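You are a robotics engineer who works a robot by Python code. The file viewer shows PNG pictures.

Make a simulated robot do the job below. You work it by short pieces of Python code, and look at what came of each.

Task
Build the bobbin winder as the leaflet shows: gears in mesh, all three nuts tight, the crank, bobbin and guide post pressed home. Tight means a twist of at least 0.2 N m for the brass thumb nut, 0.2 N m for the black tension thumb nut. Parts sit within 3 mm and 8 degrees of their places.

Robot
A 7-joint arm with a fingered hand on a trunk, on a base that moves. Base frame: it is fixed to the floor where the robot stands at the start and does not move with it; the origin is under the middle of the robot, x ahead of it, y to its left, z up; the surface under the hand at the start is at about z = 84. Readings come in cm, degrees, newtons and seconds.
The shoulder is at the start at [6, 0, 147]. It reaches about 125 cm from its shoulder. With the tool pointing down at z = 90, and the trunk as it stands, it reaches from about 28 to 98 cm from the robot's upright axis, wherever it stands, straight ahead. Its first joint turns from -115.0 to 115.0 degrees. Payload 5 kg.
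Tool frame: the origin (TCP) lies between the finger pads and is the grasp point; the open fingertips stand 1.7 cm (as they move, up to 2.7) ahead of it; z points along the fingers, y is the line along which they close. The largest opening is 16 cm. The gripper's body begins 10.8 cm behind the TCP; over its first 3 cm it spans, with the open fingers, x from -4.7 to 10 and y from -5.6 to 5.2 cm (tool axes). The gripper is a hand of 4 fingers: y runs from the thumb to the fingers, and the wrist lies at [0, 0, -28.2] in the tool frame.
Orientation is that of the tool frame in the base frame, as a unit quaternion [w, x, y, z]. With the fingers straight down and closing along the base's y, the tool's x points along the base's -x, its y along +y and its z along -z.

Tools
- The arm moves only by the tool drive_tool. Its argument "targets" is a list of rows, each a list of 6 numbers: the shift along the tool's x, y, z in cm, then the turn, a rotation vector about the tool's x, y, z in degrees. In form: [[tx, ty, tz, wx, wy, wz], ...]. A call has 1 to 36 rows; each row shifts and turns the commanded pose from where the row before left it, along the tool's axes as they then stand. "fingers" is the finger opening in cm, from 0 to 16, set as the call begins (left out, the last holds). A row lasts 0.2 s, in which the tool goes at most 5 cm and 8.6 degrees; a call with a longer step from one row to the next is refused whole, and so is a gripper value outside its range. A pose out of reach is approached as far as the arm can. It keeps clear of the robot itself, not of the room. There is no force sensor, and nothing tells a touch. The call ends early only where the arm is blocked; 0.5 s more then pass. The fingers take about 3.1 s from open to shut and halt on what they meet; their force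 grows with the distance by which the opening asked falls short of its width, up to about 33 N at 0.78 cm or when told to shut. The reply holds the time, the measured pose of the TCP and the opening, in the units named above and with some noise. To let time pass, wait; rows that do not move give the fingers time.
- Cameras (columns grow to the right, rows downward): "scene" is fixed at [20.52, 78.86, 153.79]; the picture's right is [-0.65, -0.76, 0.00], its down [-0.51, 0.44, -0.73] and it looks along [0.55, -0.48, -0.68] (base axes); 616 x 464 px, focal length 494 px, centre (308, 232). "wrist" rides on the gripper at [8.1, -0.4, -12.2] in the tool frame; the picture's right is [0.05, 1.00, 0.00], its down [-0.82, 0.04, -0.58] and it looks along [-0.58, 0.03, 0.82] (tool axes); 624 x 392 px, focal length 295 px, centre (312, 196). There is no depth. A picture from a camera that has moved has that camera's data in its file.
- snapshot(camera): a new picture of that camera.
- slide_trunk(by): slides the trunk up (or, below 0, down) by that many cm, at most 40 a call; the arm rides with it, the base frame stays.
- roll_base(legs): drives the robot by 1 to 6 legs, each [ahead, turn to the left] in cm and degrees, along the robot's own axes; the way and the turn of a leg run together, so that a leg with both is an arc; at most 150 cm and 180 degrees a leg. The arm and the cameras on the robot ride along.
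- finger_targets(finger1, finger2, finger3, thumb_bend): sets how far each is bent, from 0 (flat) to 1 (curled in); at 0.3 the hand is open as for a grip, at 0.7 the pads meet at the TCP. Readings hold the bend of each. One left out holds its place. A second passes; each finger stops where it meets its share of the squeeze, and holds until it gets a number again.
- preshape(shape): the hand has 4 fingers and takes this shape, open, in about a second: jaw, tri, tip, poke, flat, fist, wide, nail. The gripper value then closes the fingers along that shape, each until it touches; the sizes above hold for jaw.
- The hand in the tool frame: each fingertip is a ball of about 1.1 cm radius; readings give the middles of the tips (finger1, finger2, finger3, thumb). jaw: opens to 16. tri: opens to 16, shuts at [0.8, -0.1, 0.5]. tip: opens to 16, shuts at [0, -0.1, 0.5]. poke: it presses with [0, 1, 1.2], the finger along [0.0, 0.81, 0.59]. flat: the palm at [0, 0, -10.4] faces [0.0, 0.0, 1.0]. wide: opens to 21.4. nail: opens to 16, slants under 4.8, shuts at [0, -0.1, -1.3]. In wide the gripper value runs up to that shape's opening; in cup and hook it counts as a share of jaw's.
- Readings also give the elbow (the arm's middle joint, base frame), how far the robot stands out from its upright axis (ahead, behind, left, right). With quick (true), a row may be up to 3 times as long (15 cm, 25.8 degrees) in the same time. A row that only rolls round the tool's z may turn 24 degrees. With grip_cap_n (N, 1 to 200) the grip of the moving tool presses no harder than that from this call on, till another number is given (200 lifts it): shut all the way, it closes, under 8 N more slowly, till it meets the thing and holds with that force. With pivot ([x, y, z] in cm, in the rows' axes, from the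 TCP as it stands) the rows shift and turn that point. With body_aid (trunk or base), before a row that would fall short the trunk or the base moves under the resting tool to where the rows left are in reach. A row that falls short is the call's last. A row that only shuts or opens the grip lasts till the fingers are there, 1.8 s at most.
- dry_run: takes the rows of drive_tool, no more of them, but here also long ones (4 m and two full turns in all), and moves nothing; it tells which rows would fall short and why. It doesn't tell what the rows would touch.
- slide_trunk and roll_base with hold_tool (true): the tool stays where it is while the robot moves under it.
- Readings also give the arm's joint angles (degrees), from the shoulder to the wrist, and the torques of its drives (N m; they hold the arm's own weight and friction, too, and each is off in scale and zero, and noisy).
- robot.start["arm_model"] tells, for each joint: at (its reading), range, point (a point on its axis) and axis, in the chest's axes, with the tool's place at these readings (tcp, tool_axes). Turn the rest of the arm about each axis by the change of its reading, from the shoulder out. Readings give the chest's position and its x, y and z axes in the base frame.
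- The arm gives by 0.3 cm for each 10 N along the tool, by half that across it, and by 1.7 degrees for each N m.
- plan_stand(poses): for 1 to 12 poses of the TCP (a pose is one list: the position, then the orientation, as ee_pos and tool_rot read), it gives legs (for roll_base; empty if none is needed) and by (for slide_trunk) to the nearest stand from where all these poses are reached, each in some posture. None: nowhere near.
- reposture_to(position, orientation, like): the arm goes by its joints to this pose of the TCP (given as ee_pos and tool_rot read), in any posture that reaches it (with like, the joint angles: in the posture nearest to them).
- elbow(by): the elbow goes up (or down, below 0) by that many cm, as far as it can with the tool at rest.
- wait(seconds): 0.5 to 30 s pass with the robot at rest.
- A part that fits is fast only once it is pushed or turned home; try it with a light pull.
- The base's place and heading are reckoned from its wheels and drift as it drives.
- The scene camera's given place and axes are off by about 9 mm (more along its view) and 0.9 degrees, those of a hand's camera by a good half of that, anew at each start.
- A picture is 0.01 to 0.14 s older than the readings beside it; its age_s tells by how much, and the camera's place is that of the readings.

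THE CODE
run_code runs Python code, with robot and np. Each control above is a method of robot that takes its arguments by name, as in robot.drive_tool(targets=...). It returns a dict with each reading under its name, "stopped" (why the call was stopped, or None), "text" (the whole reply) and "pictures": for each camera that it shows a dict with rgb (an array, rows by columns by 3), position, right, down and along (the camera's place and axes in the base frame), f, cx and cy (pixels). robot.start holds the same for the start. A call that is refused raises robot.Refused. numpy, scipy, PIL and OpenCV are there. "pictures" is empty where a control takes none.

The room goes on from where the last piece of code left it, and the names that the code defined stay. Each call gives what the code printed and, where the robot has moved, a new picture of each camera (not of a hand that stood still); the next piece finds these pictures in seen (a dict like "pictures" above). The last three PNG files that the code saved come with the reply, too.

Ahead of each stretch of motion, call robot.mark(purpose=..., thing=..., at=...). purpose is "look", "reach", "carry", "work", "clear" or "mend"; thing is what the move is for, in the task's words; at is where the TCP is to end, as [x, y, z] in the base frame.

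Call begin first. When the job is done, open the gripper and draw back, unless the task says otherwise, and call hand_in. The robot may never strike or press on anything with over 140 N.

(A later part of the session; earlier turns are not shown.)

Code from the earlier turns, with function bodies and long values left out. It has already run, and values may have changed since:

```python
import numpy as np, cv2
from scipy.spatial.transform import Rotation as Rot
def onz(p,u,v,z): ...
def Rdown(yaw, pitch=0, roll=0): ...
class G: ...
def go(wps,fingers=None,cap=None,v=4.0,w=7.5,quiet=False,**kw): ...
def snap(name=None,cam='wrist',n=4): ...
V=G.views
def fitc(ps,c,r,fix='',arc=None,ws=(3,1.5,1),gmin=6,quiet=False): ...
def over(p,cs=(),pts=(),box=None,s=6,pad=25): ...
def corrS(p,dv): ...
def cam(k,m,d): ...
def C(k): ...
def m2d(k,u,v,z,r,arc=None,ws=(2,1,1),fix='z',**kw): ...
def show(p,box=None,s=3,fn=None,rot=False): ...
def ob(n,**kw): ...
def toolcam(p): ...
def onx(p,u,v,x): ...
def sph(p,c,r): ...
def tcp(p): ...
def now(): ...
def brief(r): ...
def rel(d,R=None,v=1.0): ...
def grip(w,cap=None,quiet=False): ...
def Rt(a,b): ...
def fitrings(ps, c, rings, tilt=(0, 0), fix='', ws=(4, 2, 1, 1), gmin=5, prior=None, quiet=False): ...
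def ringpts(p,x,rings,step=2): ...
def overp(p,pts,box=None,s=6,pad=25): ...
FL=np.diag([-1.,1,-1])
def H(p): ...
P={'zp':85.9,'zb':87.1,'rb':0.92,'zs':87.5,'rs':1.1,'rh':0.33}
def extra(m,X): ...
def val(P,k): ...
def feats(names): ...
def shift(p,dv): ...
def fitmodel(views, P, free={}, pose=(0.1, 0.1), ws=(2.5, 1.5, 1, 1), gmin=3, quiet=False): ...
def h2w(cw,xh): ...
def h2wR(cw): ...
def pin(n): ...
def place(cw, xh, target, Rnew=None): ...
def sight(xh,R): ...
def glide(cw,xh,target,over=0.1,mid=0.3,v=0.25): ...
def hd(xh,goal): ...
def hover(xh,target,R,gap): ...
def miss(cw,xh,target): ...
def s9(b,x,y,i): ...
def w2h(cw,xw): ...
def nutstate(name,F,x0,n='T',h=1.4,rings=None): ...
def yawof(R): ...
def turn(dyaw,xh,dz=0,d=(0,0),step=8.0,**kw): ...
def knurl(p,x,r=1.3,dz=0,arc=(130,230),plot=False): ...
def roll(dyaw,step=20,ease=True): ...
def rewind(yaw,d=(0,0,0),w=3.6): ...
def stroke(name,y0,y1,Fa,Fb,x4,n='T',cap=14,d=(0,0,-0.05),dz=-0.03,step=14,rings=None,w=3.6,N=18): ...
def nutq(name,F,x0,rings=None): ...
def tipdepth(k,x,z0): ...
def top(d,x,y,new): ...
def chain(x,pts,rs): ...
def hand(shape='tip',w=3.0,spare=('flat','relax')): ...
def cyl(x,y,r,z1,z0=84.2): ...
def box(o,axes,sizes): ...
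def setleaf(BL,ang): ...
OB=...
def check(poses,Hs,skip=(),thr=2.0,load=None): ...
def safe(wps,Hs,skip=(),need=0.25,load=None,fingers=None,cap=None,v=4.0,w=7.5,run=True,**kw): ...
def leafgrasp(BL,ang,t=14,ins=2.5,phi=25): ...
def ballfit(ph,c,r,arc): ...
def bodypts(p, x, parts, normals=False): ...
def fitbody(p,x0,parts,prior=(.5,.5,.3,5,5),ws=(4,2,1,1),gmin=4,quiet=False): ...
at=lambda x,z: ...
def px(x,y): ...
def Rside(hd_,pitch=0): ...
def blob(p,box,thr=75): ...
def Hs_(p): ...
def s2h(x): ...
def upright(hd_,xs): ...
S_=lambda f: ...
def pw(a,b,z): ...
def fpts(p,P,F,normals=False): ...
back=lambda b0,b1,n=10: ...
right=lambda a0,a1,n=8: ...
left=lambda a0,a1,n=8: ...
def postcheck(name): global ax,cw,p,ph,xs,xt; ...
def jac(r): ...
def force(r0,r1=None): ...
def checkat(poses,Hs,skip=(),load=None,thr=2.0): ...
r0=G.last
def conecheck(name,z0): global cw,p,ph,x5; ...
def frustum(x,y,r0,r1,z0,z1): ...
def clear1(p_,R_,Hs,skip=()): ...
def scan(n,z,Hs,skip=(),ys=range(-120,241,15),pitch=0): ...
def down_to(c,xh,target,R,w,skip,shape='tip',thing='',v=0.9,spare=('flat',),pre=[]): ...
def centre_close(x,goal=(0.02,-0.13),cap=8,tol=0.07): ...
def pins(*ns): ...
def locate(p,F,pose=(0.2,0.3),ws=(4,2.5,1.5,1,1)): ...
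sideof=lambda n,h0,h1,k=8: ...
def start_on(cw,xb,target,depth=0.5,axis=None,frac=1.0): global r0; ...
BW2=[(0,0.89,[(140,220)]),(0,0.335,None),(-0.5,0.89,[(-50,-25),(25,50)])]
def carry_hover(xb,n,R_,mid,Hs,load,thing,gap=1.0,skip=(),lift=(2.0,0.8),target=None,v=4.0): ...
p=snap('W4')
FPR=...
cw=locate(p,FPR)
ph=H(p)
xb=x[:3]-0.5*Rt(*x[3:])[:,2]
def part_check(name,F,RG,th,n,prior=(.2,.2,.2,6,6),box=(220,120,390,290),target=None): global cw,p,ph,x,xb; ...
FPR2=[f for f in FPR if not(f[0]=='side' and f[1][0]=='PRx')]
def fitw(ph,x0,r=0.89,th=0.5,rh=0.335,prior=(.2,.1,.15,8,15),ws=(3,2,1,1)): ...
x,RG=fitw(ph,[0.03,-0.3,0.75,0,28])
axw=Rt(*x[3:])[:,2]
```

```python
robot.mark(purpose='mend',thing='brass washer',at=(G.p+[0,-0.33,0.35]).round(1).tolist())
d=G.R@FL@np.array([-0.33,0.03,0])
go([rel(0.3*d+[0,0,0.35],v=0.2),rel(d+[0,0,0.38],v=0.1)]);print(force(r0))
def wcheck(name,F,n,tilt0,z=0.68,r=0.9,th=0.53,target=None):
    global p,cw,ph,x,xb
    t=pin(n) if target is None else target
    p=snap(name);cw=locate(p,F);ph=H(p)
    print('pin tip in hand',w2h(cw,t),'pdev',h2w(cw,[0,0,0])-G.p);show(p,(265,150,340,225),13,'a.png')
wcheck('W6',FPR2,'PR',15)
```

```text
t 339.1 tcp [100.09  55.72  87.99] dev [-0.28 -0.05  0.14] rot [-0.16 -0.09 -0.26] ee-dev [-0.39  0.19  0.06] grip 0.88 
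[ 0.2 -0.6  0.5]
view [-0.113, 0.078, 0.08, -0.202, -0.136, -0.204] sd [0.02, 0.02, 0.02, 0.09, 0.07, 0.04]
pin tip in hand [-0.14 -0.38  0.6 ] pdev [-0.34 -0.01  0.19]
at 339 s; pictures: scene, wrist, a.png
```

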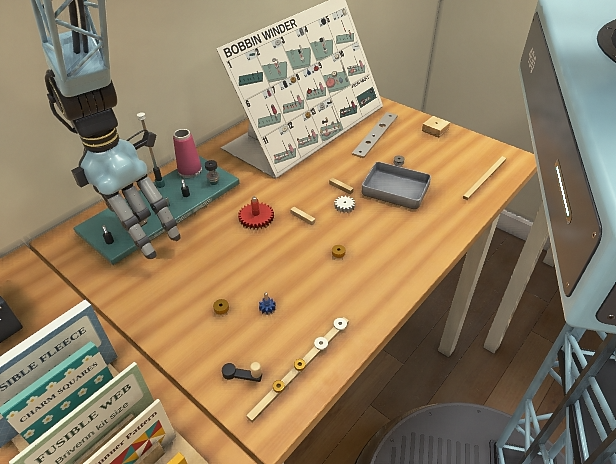

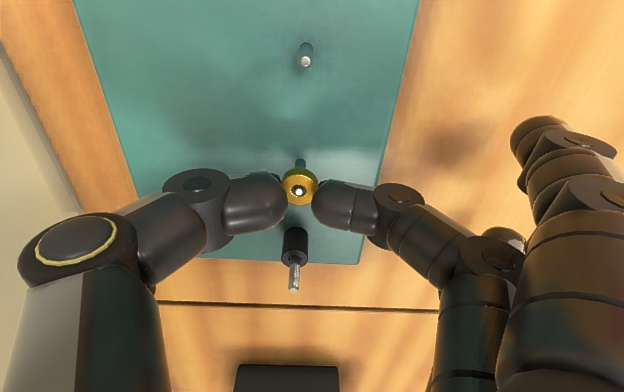

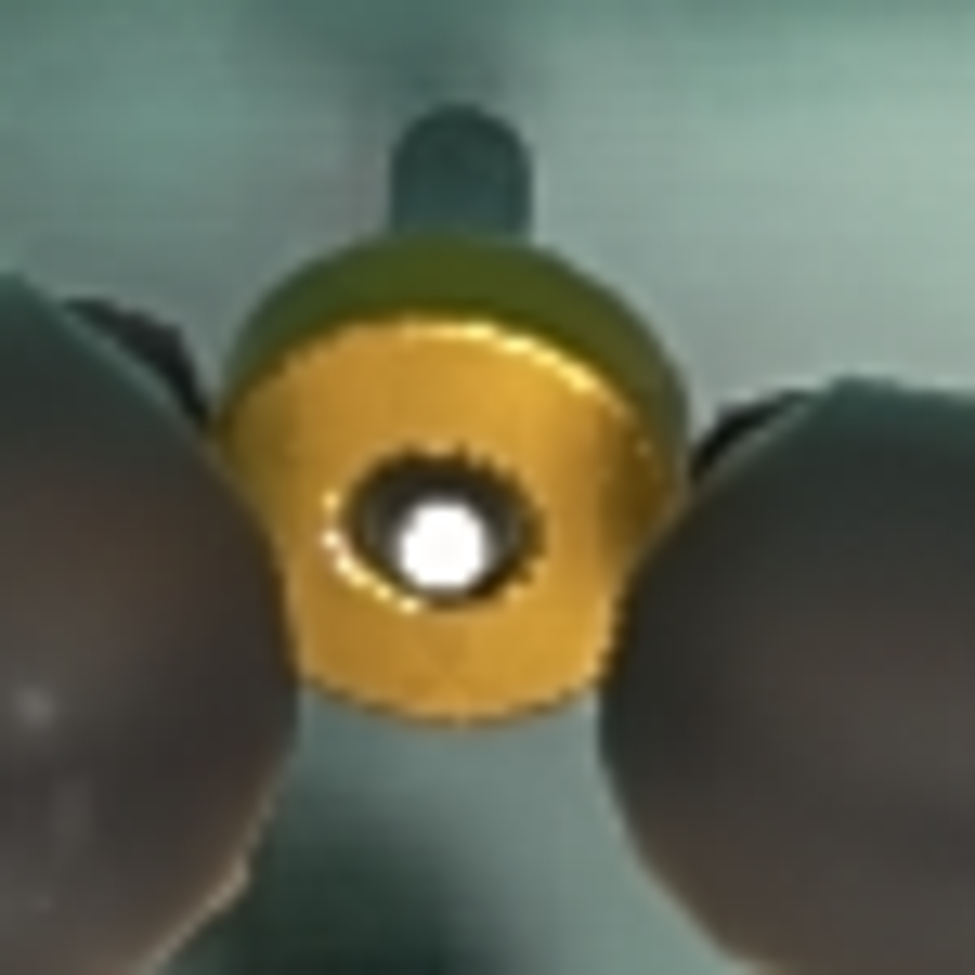

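```python
robot.mark(purpose='carry',thing='brass washer',at=(G.p+[0,0,-1.85]).round(1).tolist())
go([rel([0.04,0,-1.85],v=0.4)]);print(force(r0))
robot.mark(purpose='clear',thing='brass washer',at=(G.p+[0,0,3.5]).round(1).tolist())
grip(2.8)
w1=np.array([54.07,56.08,85.4]);w2=np.r_[onz(C(V['S5']),299.8,364,85.4)];print(w2)
print([(y,'%.1f %s'%min(clear1(np.r_[w1[:2],z],Rdown(y),hand('nail',2.8),('w1','rail','table')) for z in(84.85,85.5,86.5))) for y in(20,30,40,50,60,150,160,170,180)])
print([(y,'%.1f %s'%min(clear1(np.r_[w2[:2],z],Rdown(y),hand('nail',2.8),('w1','w2','rail','table')) for z in(84.85,85.5,86.5))) for y in(60,80,97,110)])
```

```text
t 340.7 tcp [100.27  55.92  86.23] dev [-0.14  0.15  0.23] rot [-0.15  0.05 -0.21] ee-dev [-0.24  0.11  0.13] grip 0.85 
[ 2.5  0.8 -0.4]
t 342.4 tcp [100.31  55.93  86.19] dev [-0.1   0.16  0.2 ] rot [-0.11  0.04 -0.2 ] ee-dev [-0.2   0.12  0.11] grip 2.76 
tips [0.01, 2.5, -1.04] [-0.03, -2.74, -1.27]
[54.6  51.34 85.4 ]
[(20, '-0.1 w2/pinch'), (30, '0.1 w2/pinch'), (40, '0.5 w2/pinch'), (50, '1.0 w2/pinch'), (60, '0.8 knob/pinch'), (150, '0.6 knob/pinch'), (160, '-0.8 w3/spare'), (170, '-1.3 w3/spare'), (180, '-0.5 w3/spare')]
[(60, '1.8 w3/pinch'), (80, '2.7 w3/pinch'), (97, '3.1 knob/pinch'), (110, '2.0 knob/pinch')]
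at 342 s; pictures: scene, wrist
```

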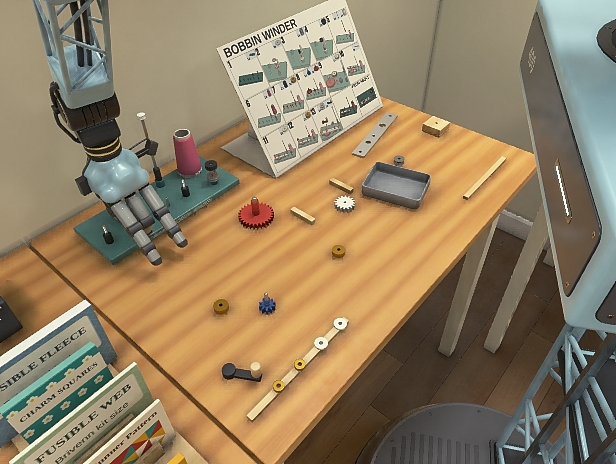

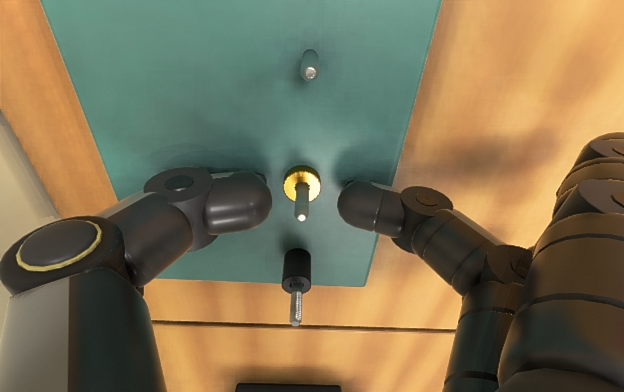

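```python
p=snap('W7');FQ=pins('PW')+feats(['PR.tip','PR.upper','SL.tip','SL.upper'])+[back(8,16,8),left(-4,-1.5,6),left(1.5,4.5,6)]
cw=locate(p,FQ);a=fitc(cw,np.r_[pin('PR')[:2],P['zp']],0.9,fix='z',arc=[(-80,80)]);b=fitc(cw,np.r_[a[:2],86.42],0.9,fix='xy',arc=[(70,150),(210,290)])
over(cw,[a,b],s=16,pad=10).save('a.png')
OB['bwR']=cyl(*pin('PR')[:2],0.92,86.45)
W=[rel([0,0,3.6],v=1.5),rel([-5,0,5.5],v=3),(np.array([66,52,92.]),Rdown(97)),(np.r_[w2[:2],88.0]+[2,0,1.5],Rdown(97)),(np.r_[w2[:2],87.6]+[-0.1,0,0],Rdown(97),1.5)]
robot.mark(purpose='reach',thing='second brass washer',at=W[-1][0].round(1).tolist())
safe(W,hand('nail',2.8),skip=('PR','bwR','table',('plate','pinch')))
p=snap('W8');c=C(p);BW=[(0,0.9,[(80,280)]),(0,0.345,None),(-0.5,0.9,[(-55,55)])]
x=fitrings(c,w2,BW,fix='zab',ws=(6,3,1.5,1));overp(c,ringpts(c,x,BW),s=12,pad=20).save('b.png')
```

```text
view [-0.2, -0.101, -0.061, -0.064, -0.33, -0.28] sd [0.01, 0.01, 0.01, 0.06, 0.06, 0.04]
c [100.483, 55.628, 85.912] r 0.885 med 0.05 n 33
c [100.483, 55.628, 86.506] r 0.849 med 0.08 n 34
clear: all > 2.0 of 18
t 346.3 tcp [54.27 51.32 87.9 ] dev [-0.23 -0.01  0.3 ] rot [-0.18  0.29 -0.22] ee-dev [-0.24  0.02  0.13] grip 2.78 
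c [54.596, 51.395, 85.4] tilt [0.0, 0.0] med 0.25 n 100
at 346 s; pictures: scene, wrist, a.png, b.png
```

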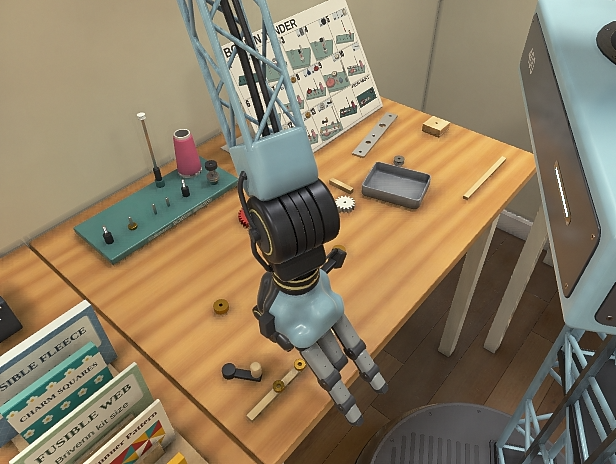

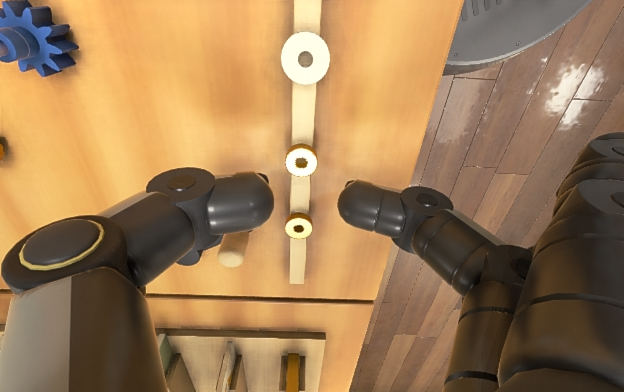

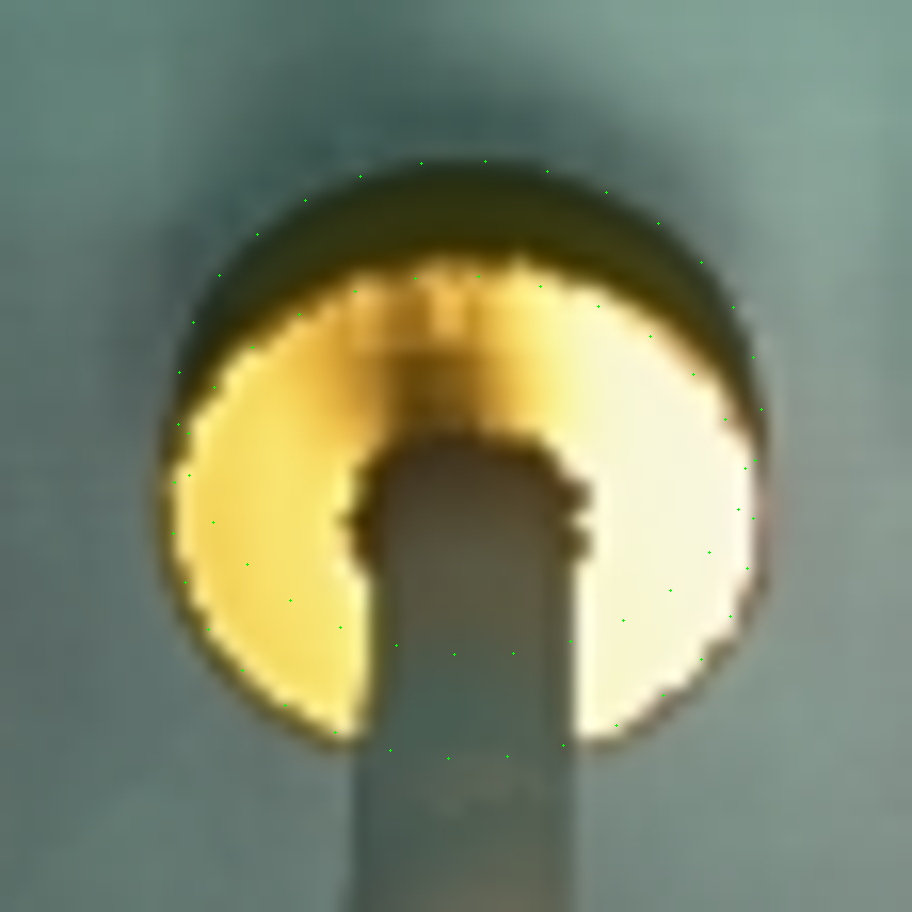

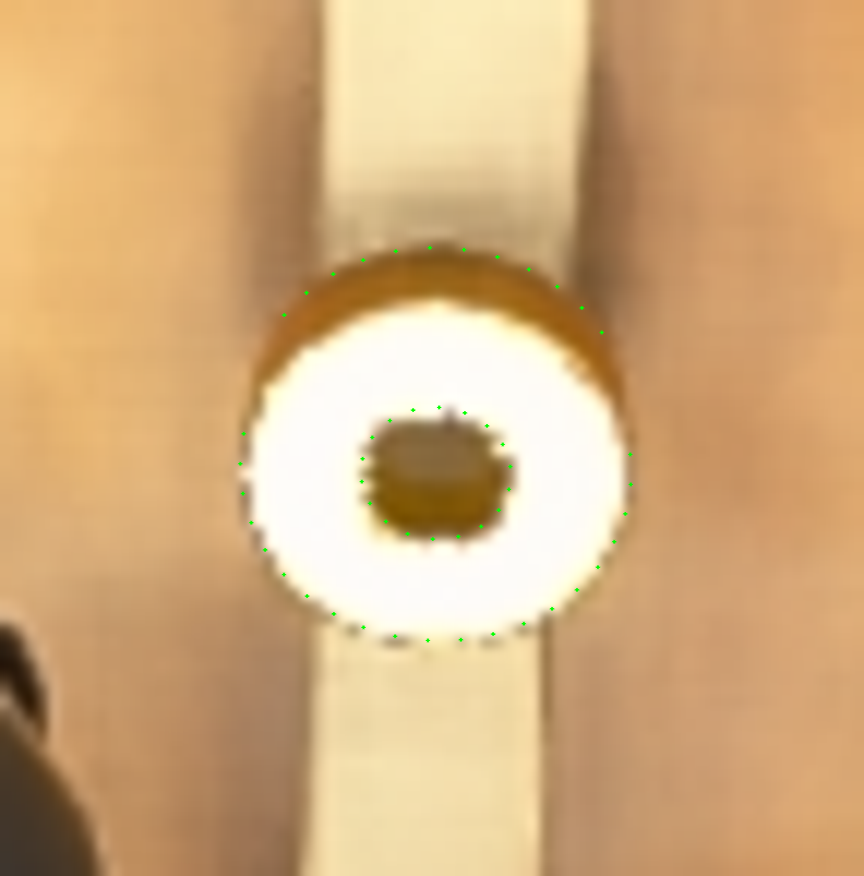

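```python
BW=[(0,0.88,[(80,280)]),(0,0.335,None),(-0.57,0.89,[(-55,55)])];BW2=[(0,0.88,[(140,220)]),(0,0.335,None),(-0.57,0.89,[(-50,-25),(25,50)])]
for k in('W2','W3','W4'):fitrings(H(k),[-0.05,-0.03 if k=='W2' else -0.3,0.6],BW if k=='W2' else BW2,ws=(2,1,1),prior=(.3,.3,.3,3,3))
x=fitrings(c,x[:3],BW,fix='ab',ws=(2,1,1),prior=(.3,.3,.2,1,1))
down_to(c,[0.02,-0.25,0.62],x[:3],Rdown(97),2.8,('w2','rail',('table','pinch')),shape='nail',thing='second brass washer')
p=snap('W9');ph=H(p);x=fitrings(ph,[0.02,-0.25,0.6],BW,fix='ab',ws=(6,3,1.5,1));overp(ph,ringpts(ph,x,BW),s=8,pad=40).save('a.png')
```

```text
c [0.071, -0.023, 0.562] tilt [-1.7, 0.4] med 0.17 n 105
c [0.022, -0.301, 0.521] tilt [-1.0, 1.1] med 0.17 n 70
c [-0.057, -0.314, 0.543] tilt [-1.9, 0.8] med 0.16 n 70
c [54.592, 51.424, 85.38] tilt [0.0, 0.0] med 0.20 n 105
clear: table/spare 0.7@5 of 6
t 348.0 tcp [54.46 51.4  84.62] dev [-0.11  0.02  0.16] rot [-0.09  0.26 -0.26] ee-dev [-0.14  0.1   0.33] grip 2.78 
c [0.004, -0.244, 0.643] tilt [0.0, 0.0] med 0.19 n 100
at 348 s; pictures: scene, wrist, a.png
```

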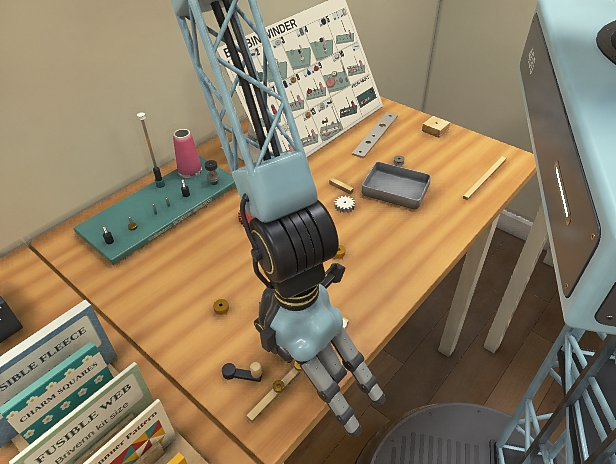

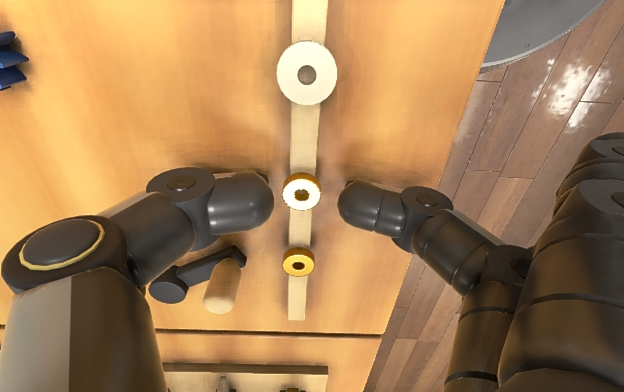

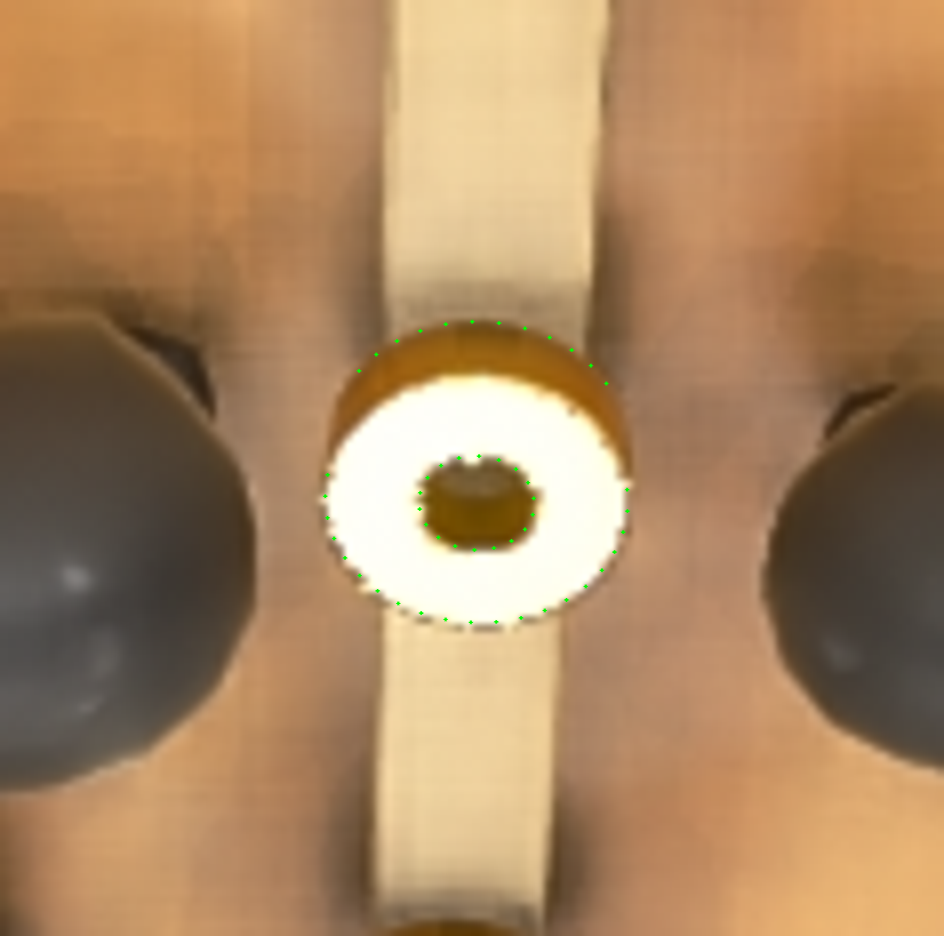

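```python
grip(0,5);OB.pop('w2')
p=snap('W10');ph=H(p);x=fitrings(ph,x[:3],BW2,ws=(3,1.5,1),prior=(.2,.2,.05,4,4))
xb=x[:3]-0.57*Rt(*x[3:])[:,2];G.pdev=np.array([-0.27,-0.05,0.18]);R_=Rdown(97)
carry_hover(xb,'PW',R_,lambda h:[rel([1,0,6],v=2),(np.array([70,51,93.]),R_),(h+[-5,-1.2,2.4],R_),(h-1.3*sight(xb,R_),R_,2)],hand('nail',1.2),[(0,-.3,-.9,0.9)],'second brass washer',skip=['rail'],gap=0.6)
p=snap('W11')
FPW=pins('PB')+feats(['PW.base','PR.tip','SL.tip','SL.upper'])+[back(3,12,10),left(-4,-1.5,6),left(1.5,4.5,6)]
def aim(F,RG,th,n,target=None,prior=(.1,.1,.05,4,4)):
    global cw,ph,x,xb
    t=pin(n) if target is None else target
    cw=locate(p,F);ph=H(p);x=fitrings(ph,x[:3],RG,tilt=x[3:],ws=(3,2,1,1),prior=prior)
    xb=x[:3]-th*Rt(*x[3:])[:,2];miss(cw,xb,t);print('axis',h2wR(cw)@Rt(*x[3:])[:,2])
    overp(cw,np.r_[fpts(cw,P,F),[h2w(cw,q) for q in ringpts(ph,x,RG)]],box=(100,0,450,340),s=4).save('a.png');overp(ph,ringpts(ph,x,RG,1),s=14,pad=14).save('b.png')
aim(FPW,BW2,0.57,'PW')
```

```text
t 349.5 tcp [54.42 51.41 84.73] dev [-0.15  0.02  0.27] rot [-0.11  0.18 -0.26] ee-dev [-0.2   0.06  0.25] grip 1.13 
tips [-0.02, 1.39, -1.16] [0.03, -2.01, -1.46]
c [-0.073, -0.227, 0.622] tilt [-1.2, 0.6] med 0.18 n 70
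clear: PW/load 0.4@20, PW/pinch 0.9@20, eyelet/body 1.8@19 of 21
t 354.1 tcp [101.05  49.98  88.9 ] dev [-0.07  0.14  0.14] rot [-0.29  0.19 -0.2 ] ee-dev [-0.04  0.13  0.05] grip 1.06 
view [-0.159, -0.152, -0.06, 0.046, -0.253, -0.138] sd [0.03, 0.01, 0.02, 0.07, 0.09, 0.04]
c [-0.145, -0.237, 0.579] tilt [1.5, -0.8] med 0.20 n 70
gap 0.46 miss at meeting [ 0.12 -0.11] pdev [-0.15 -0.    0.08]
axis [ 0.03 -0.01  1.  ]
at 354 s; pictures: scene, wrist, a.png, b.png
```

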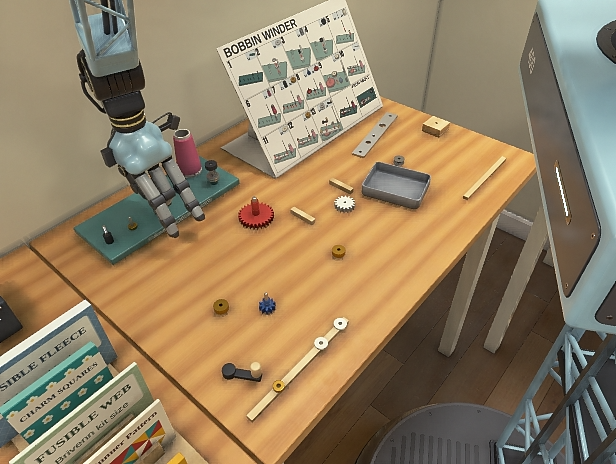

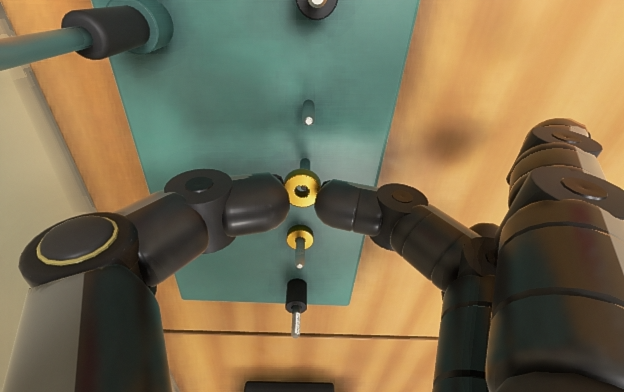

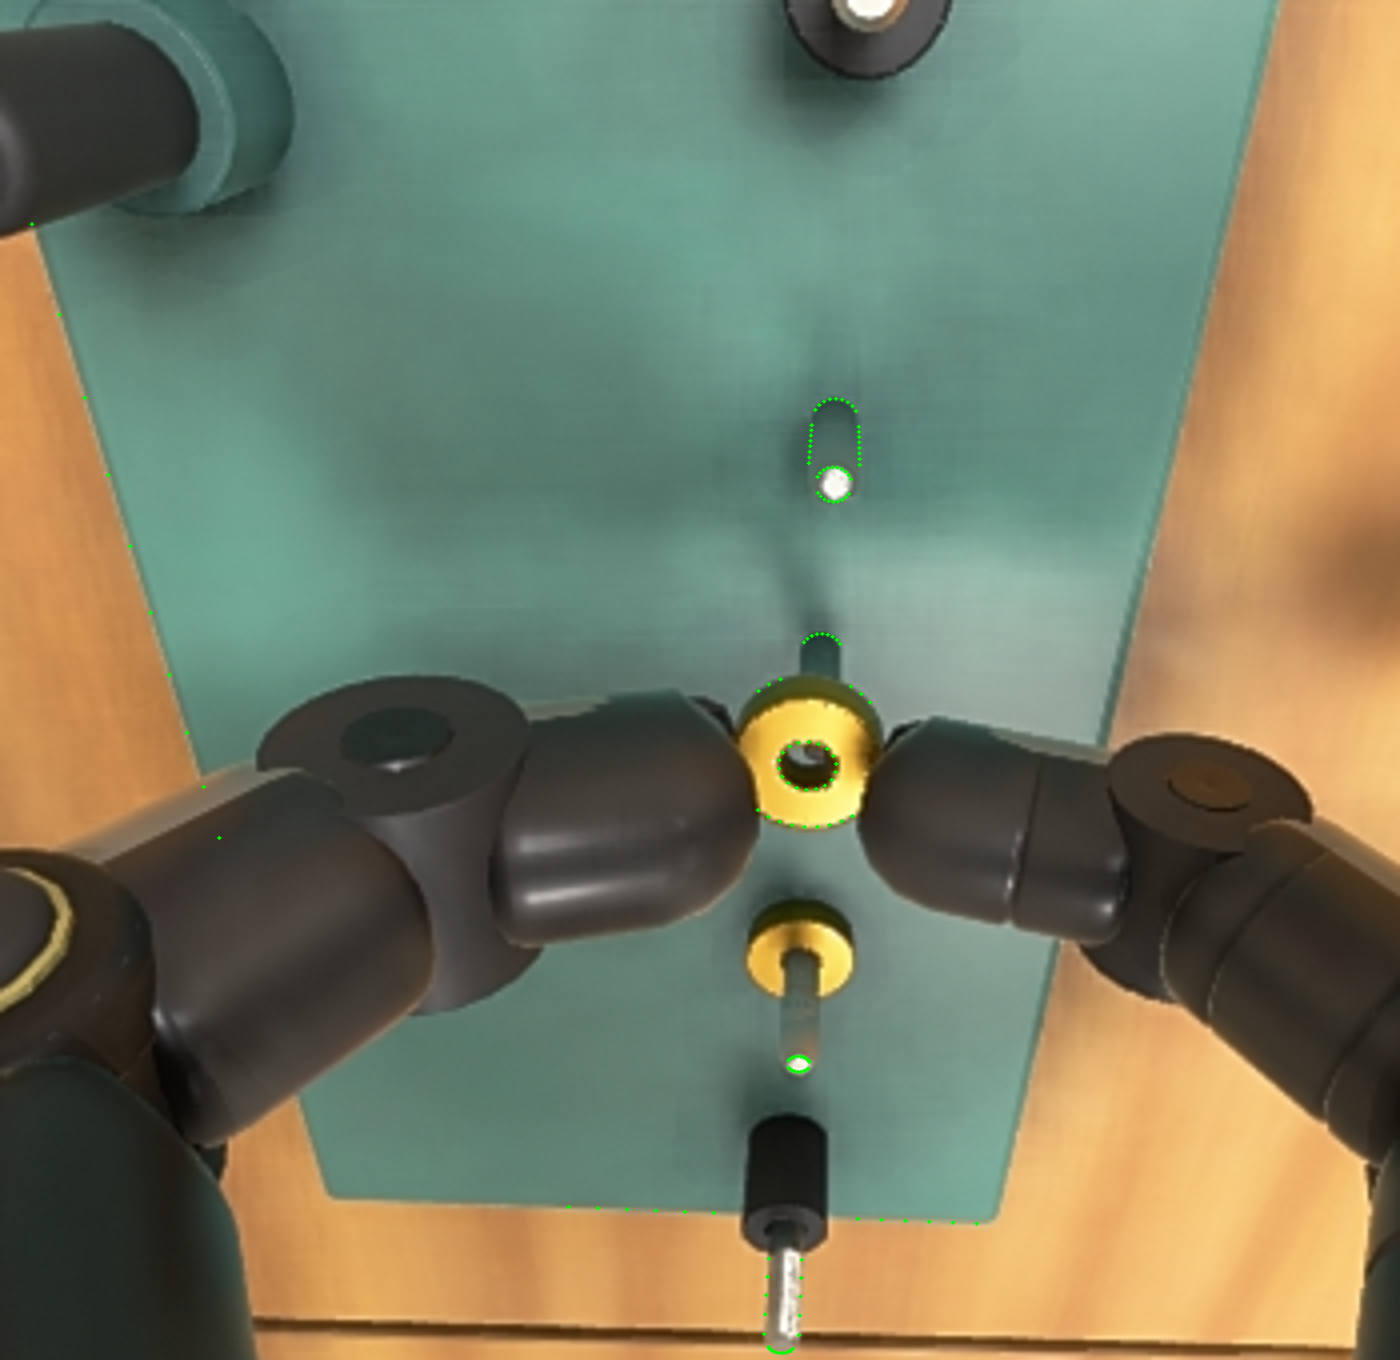

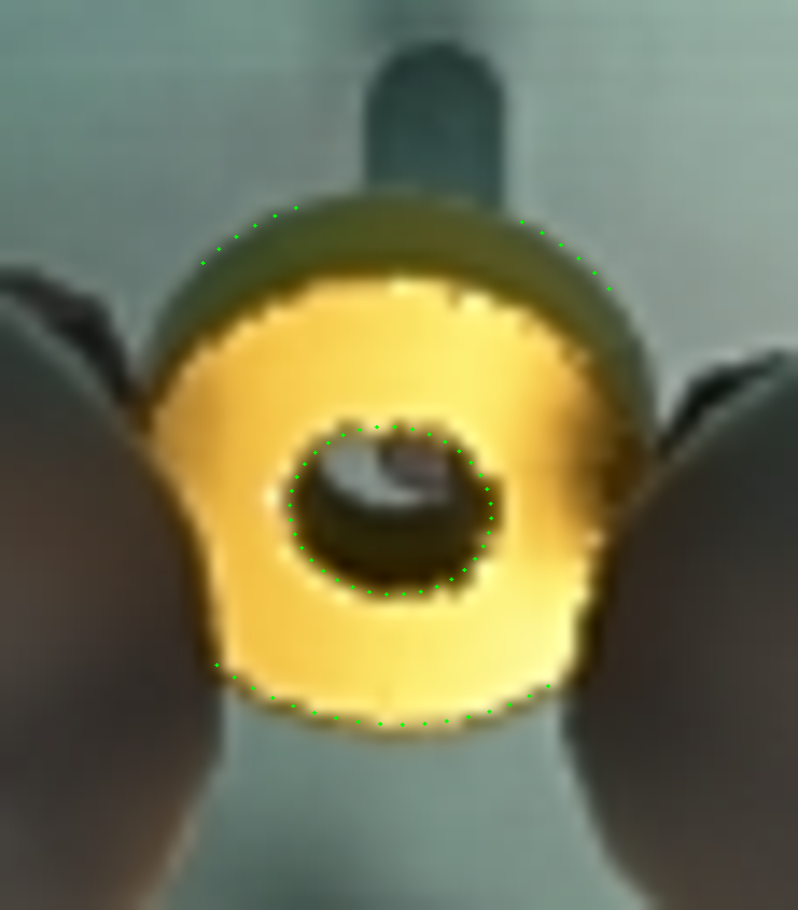

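```python
def start_on(cw,xb,target,depth=0.45,axis=None,frac=1.0,over=0.0,mid=0.2):
    global r0
    r0=G.last;Rn=G.R
    if axis is not None:
        aw=h2wR(cw)@axis;Rn=Rot.from_rotvec(frac*np.cross(aw,[0,0,1])).as_matrix()@G.R
    s=sight(xb,Rn);t=np.array(target)
    w_=[(place(cw,xb,t-mid*s,Rn)[0],Rn,0.2),(place(cw,xb,t+over*s,Rn)[0],Rn,0.15)];w_.append((w_[-1][0]+[0,0,-depth],Rn,0.18));go(w_,w=1.5);print('force',force(r0))
start_on(cw,xb,pin('PW'))
wcheck('W12',FPW,'PW',0)
```

```text
t 356.0 tcp [100.77  50.43  88.03] dev [-0.19  0.17  0.18] rot [-0.25  0.1  -0.16] ee-dev [-0.14  0.24  0.12] grip 0.98 
force [-0.9  0.5 -1.6]
view [-0.138, -0.166, 0.046, 0.042, -0.321, -0.196] sd [0.02, 0.01, 0.02, 0.07, 0.08, 0.04]
pin tip in hand [-0.17 -0.3   0.32] pdev [-0.23  0.02  0.22]
at 356 s; pictures: scene, wrist, a.png
```

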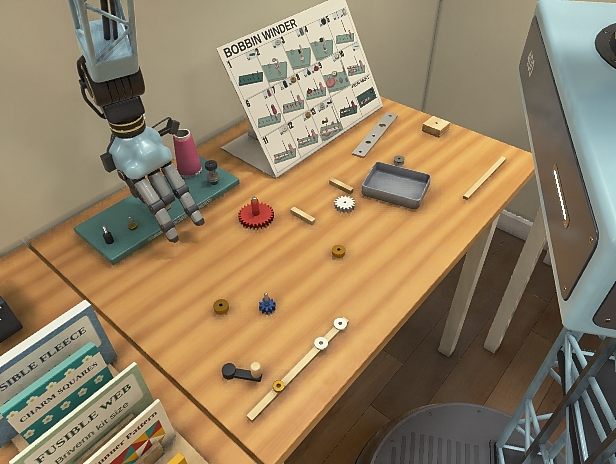

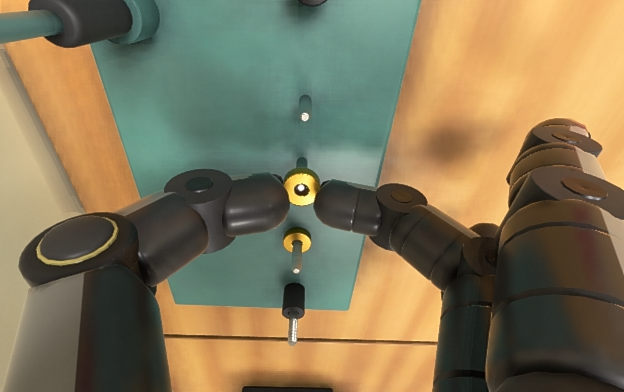

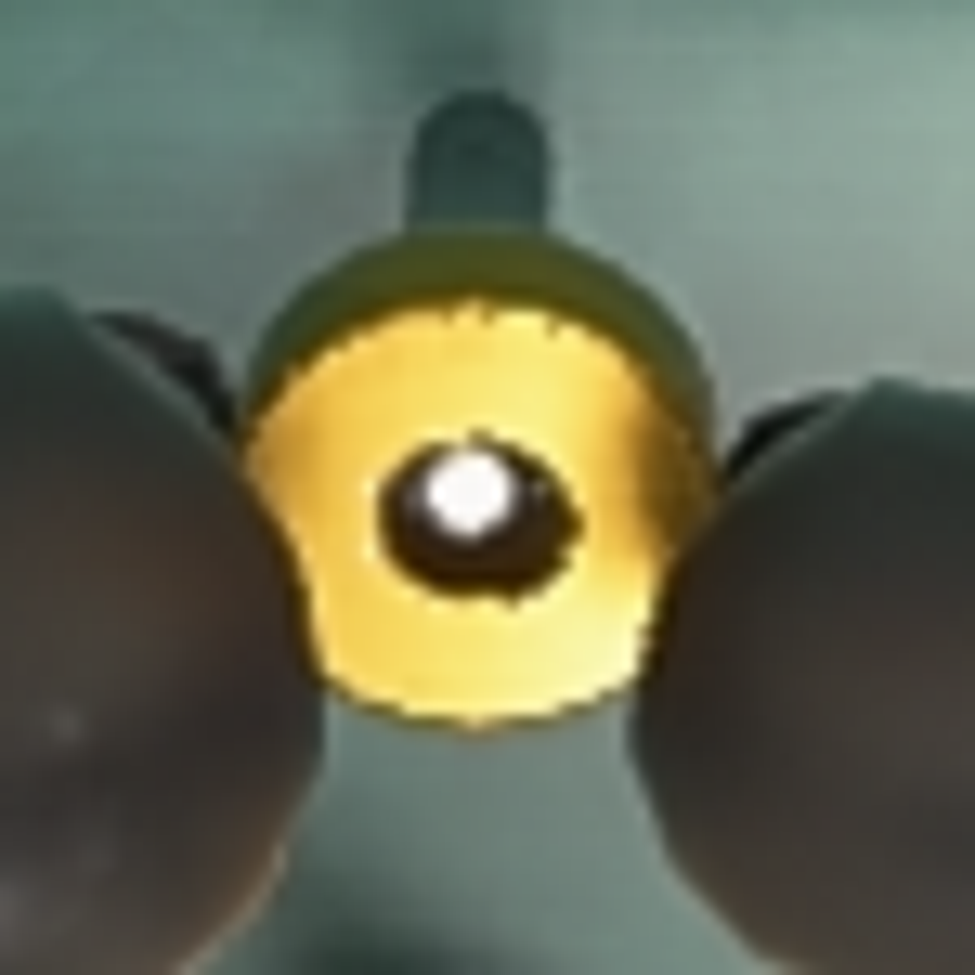

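```python
go([rel([0.03,-0.03,-1.85],v=0.45)]);print(force(r0))
robot.mark(purpose='clear',thing='second brass washer',at=(G.p+[0,0,3.5]).round(1).tolist())
grip(2.8);OB['bwW']=cyl(*pin('PW')[:2],0.92,86.5)
print([(y,'%.1f %s'%min(clear1(np.r_[w1[:2],z],Rdown(y),hand('nail',2.8),('w1','rail','table')) for z in(84.85,85.5,86.5))) for y in(30,40,50,55,60)])
R_=Rdown(52)
W=[rel([0,0,3.4],v=1.5),rel([-5,0,5.5],v=3),(np.array([66,54,92.]),Rdown(65)),(np.r_[w1[:2],88.5]+[1,-0.5,2],R_),(np.r_[w1[:2],88.2]+[0,0.2,0],R_,1.5)]
robot.mark(purpose='reach',thing='third brass washer',at=W[-1][0].round(1).tolist())
safe(W,hand('nail',2.8),skip=('PW','bwW','table',('plate','pinch')))
p=snap('W13');c=C(p)
x=fitrings(c,w1,BW,fix='zab',ws=(6,3,1.5,1));x=fitrings(c,x[:3],BW,fix='ab',ws=(2,1,1),prior=(.3,.3,.15,1,1));overp(c,ringpts(c,x,BW),s=12,pad=20).save('b.png')
```

```text
t 357.6 tcp [100.74  50.23  86.24] dev [-0.25  0.    0.23] rot [-0.26  0.1  -0.23] ee-dev [-0.14  0.05  0.31] grip 0.87 
[-1.5 -0.5 -2.3]
t 359.5 tcp [100.75  50.27  86.23] dev [-0.25  0.05  0.23] rot [-0.23  0.09 -0.24] ee-dev [-0.24 -0.13  0.19] grip 2.73 
tips [-0.05, 2.34, -1.12] [0.04, -2.7, -1.4]
[(30, '1.8 books/spare'), (40, '1.7 knob/pinch'), (50, '1.3 knob/pinch'), (55, '1.0 knob/pinch'), (60, '0.8 knob/pinch')]
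clear: knob/pinch 1.8@18 of 19
t 363.6 tcp [53.86 56.3  88.53] dev [-0.21  0.02  0.33] rot [-0.45  0.17 -0.45] ee-dev [-0.19  0.13  0.3 ] grip 2.73 
c [54.038, 56.172, 85.4] tilt [0.0, 0.0] med 0.21 n 100
c [54.098, 56.242, 85.221] tilt [0.0, 0.0] med 0.20 n 105
at 364 s; pictures: scene, wrist, b.png
```

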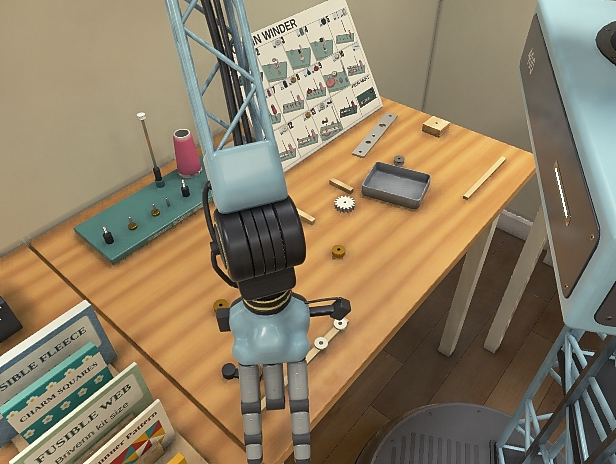

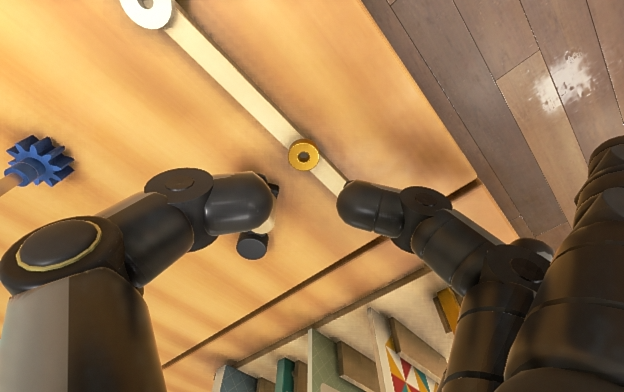

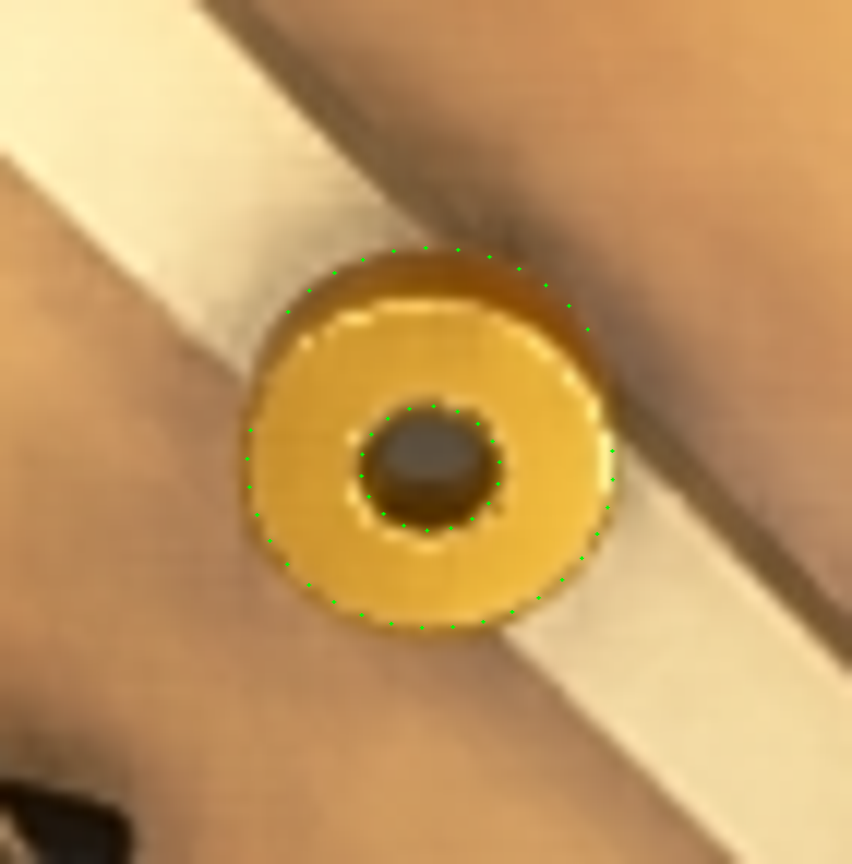

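```python
down_to(c,[0.02,-0.25,0.48],[54.055,56.19,85.35],R_,2.8,('w1','rail',('table','pinch')),shape='nail',thing='third brass washer')
p=snap('W14');ph=H(p);x=fitrings(ph,[0.02,-0.25,0.5],BW,fix='ab',ws=(6,3,1.5,1));overp(ph,ringpts(ph,x,BW),s=8,pad=40).save('a.png')
```

```text
clear: table/spare 0.7@6, knob/pinch 1.0@4, carm/pinch 1.1@6 of 7
t 365.3 tcp [54.02 56.41 84.8 ] dev [-0.04  0.1   0.26] rot [-0.34  0.19 -0.37] ee-dev [-0.14  0.18  0.3 ] grip 2.73 
c [-0.21, -0.232, 0.706] tilt [0.0, 0.0] med 0.19 n 100
at 365 s; pictures: scene, wrist, a.png
```

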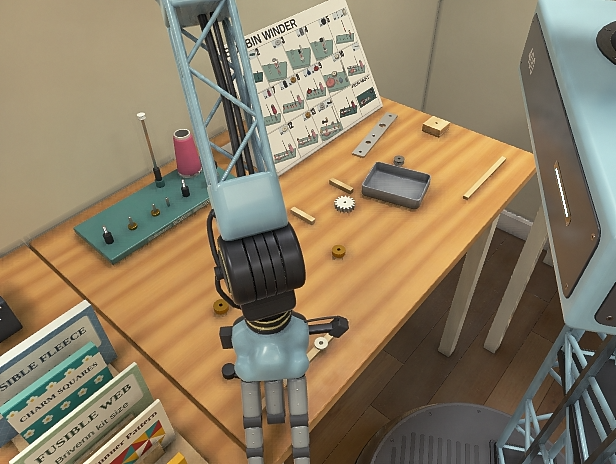

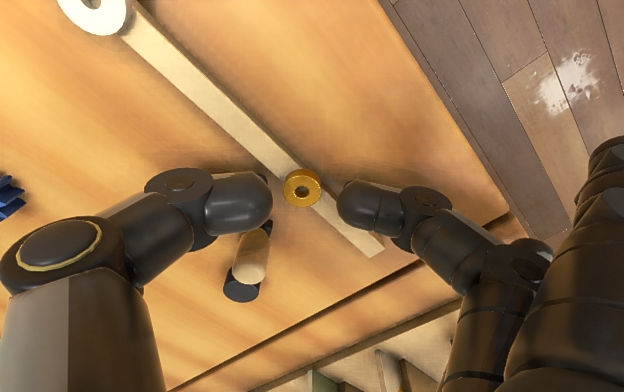

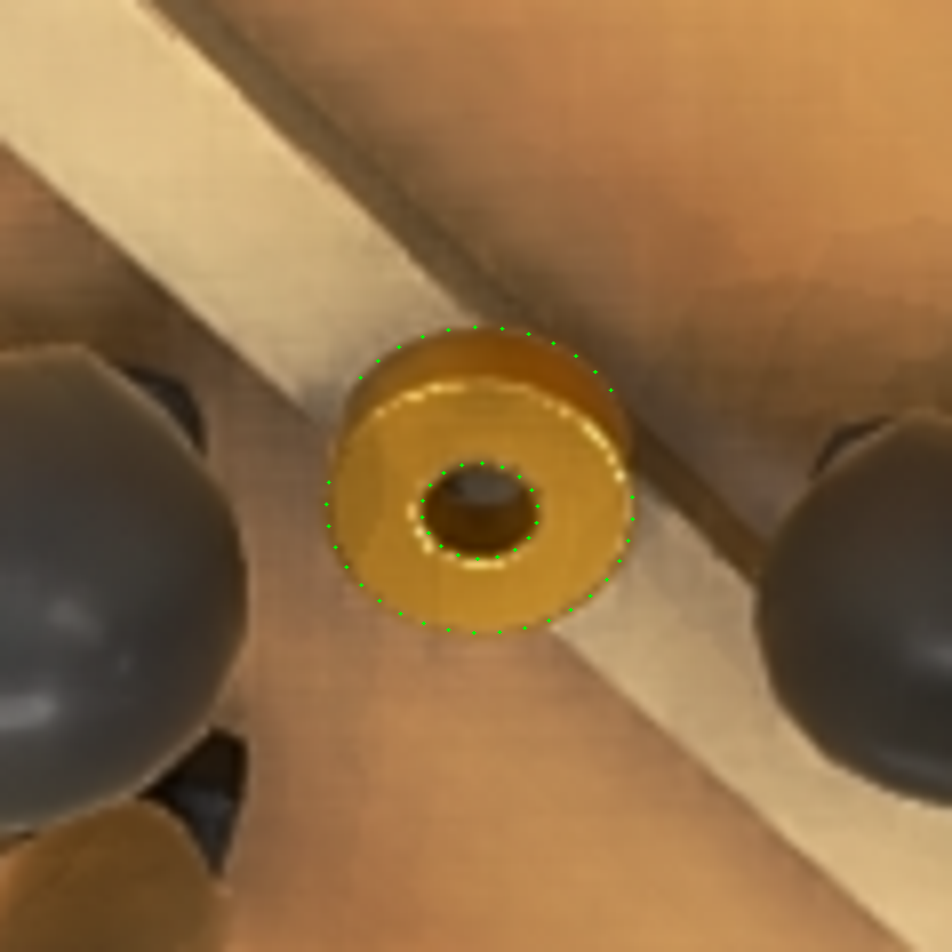

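```python
go([rel(hd([-0.12,-0.23,0],[0,-0.23,-0.05]),v=0.05)],quiet=True)
grip(0,5);OB.pop('w1')
p=snap('W15');ph=H(p);x=fitrings(ph,[0,-0.25,0.52],BW2,ws=(3,1.5,1),prior=(.2,.2,.05,4,4));overp(ph,ringpts(ph,x,BW2),s=8,pad=40).save('c.png')
assert abs(x[3])<8 and abs(x[4])<8 and G.last['grip_width']>0.7
xb=x[:3]-0.57*Rt(*x[3:])[:,2];G.pdev=np.array([-0.2,-0.0,0.12]);R_=Rdown(99)
carry_hover(xb,'PB',R_,lambda h:[rel([0,0,6],v=2),(np.array([70,51,93.]),Rdown(80)),(h+[-5,-1.2,2.6],R_),(h-1.3*sight(xb,R_),R_,2)],hand('nail',1.2),[(0,-.3,-.9,0.9)],'third brass washer',skip=['rail'],gap=0.6,lift=(3.2,0.8))
p=snap('W16')
FPB=feats(['PB.base','PW.tip','PR.tip','SL.tip','SL.upper','SR.tip'])+[back(5,9,6),left(-4,-1.5,6),left(1.5,4.5,6),('ring',('SRx','SRy'),'zp',0.785,[(-60,60)],36)]
P['rsp']=0.785;FPB[-1]=('ring',('SRx','SRy'),'zp','rsp',[(-60,60)],36)
aim(FPB,BW2,0.57,'PB')
```

```text
t 368.3 tcp [53.87 56.33 84.97] dev [-0.12  0.13  0.39] rot [-0.37  0.17 -0.32] ee-dev [-0.31  0.17  0.37] grip 0.95 
tips [-0.06, 1.44, -1.26] [-0.09, -2.02, -1.36]
c [-0.141, -0.272, 0.748] tilt [1.9, -1.1] med 0.21 n 70
clear: PB/load 0.3@22, eyelet/body 0.4@21, post2/pinch 0.5@20, PB/pinch 0.9@22, post2/body 0.9@21, knob/pinch 1.0@0, sleeve/pinch 1.2@21, carm/pinch 1.3@0, eyelet/pinch 1.8@20 of 23
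t 373.3 tcp [101.19  46.68  88.58] dev [-0.21  0.13  0.23] rot [ 0.    0.04 -0.14] ee-dev [-0.18  0.05  0.25] grip 0.94 
view [-0.136, -0.232, -0.034, -0.016, -0.186, -0.159] sd [0.02, 0.01, 0.02, 0.05, 0.07, 0.03]
c [-0.001, -0.259, 0.476] tilt [-4.0, 0.1] med 0.16 n 70
gap 0.40 miss at meeting [-0.04 -0.1 ] pdev [-0.29 -0.1   0.19]
axis [-0.07 -0.01  1.  ]
at 373 s; pictures: scene, wrist, c.png, a.png, b.png
```

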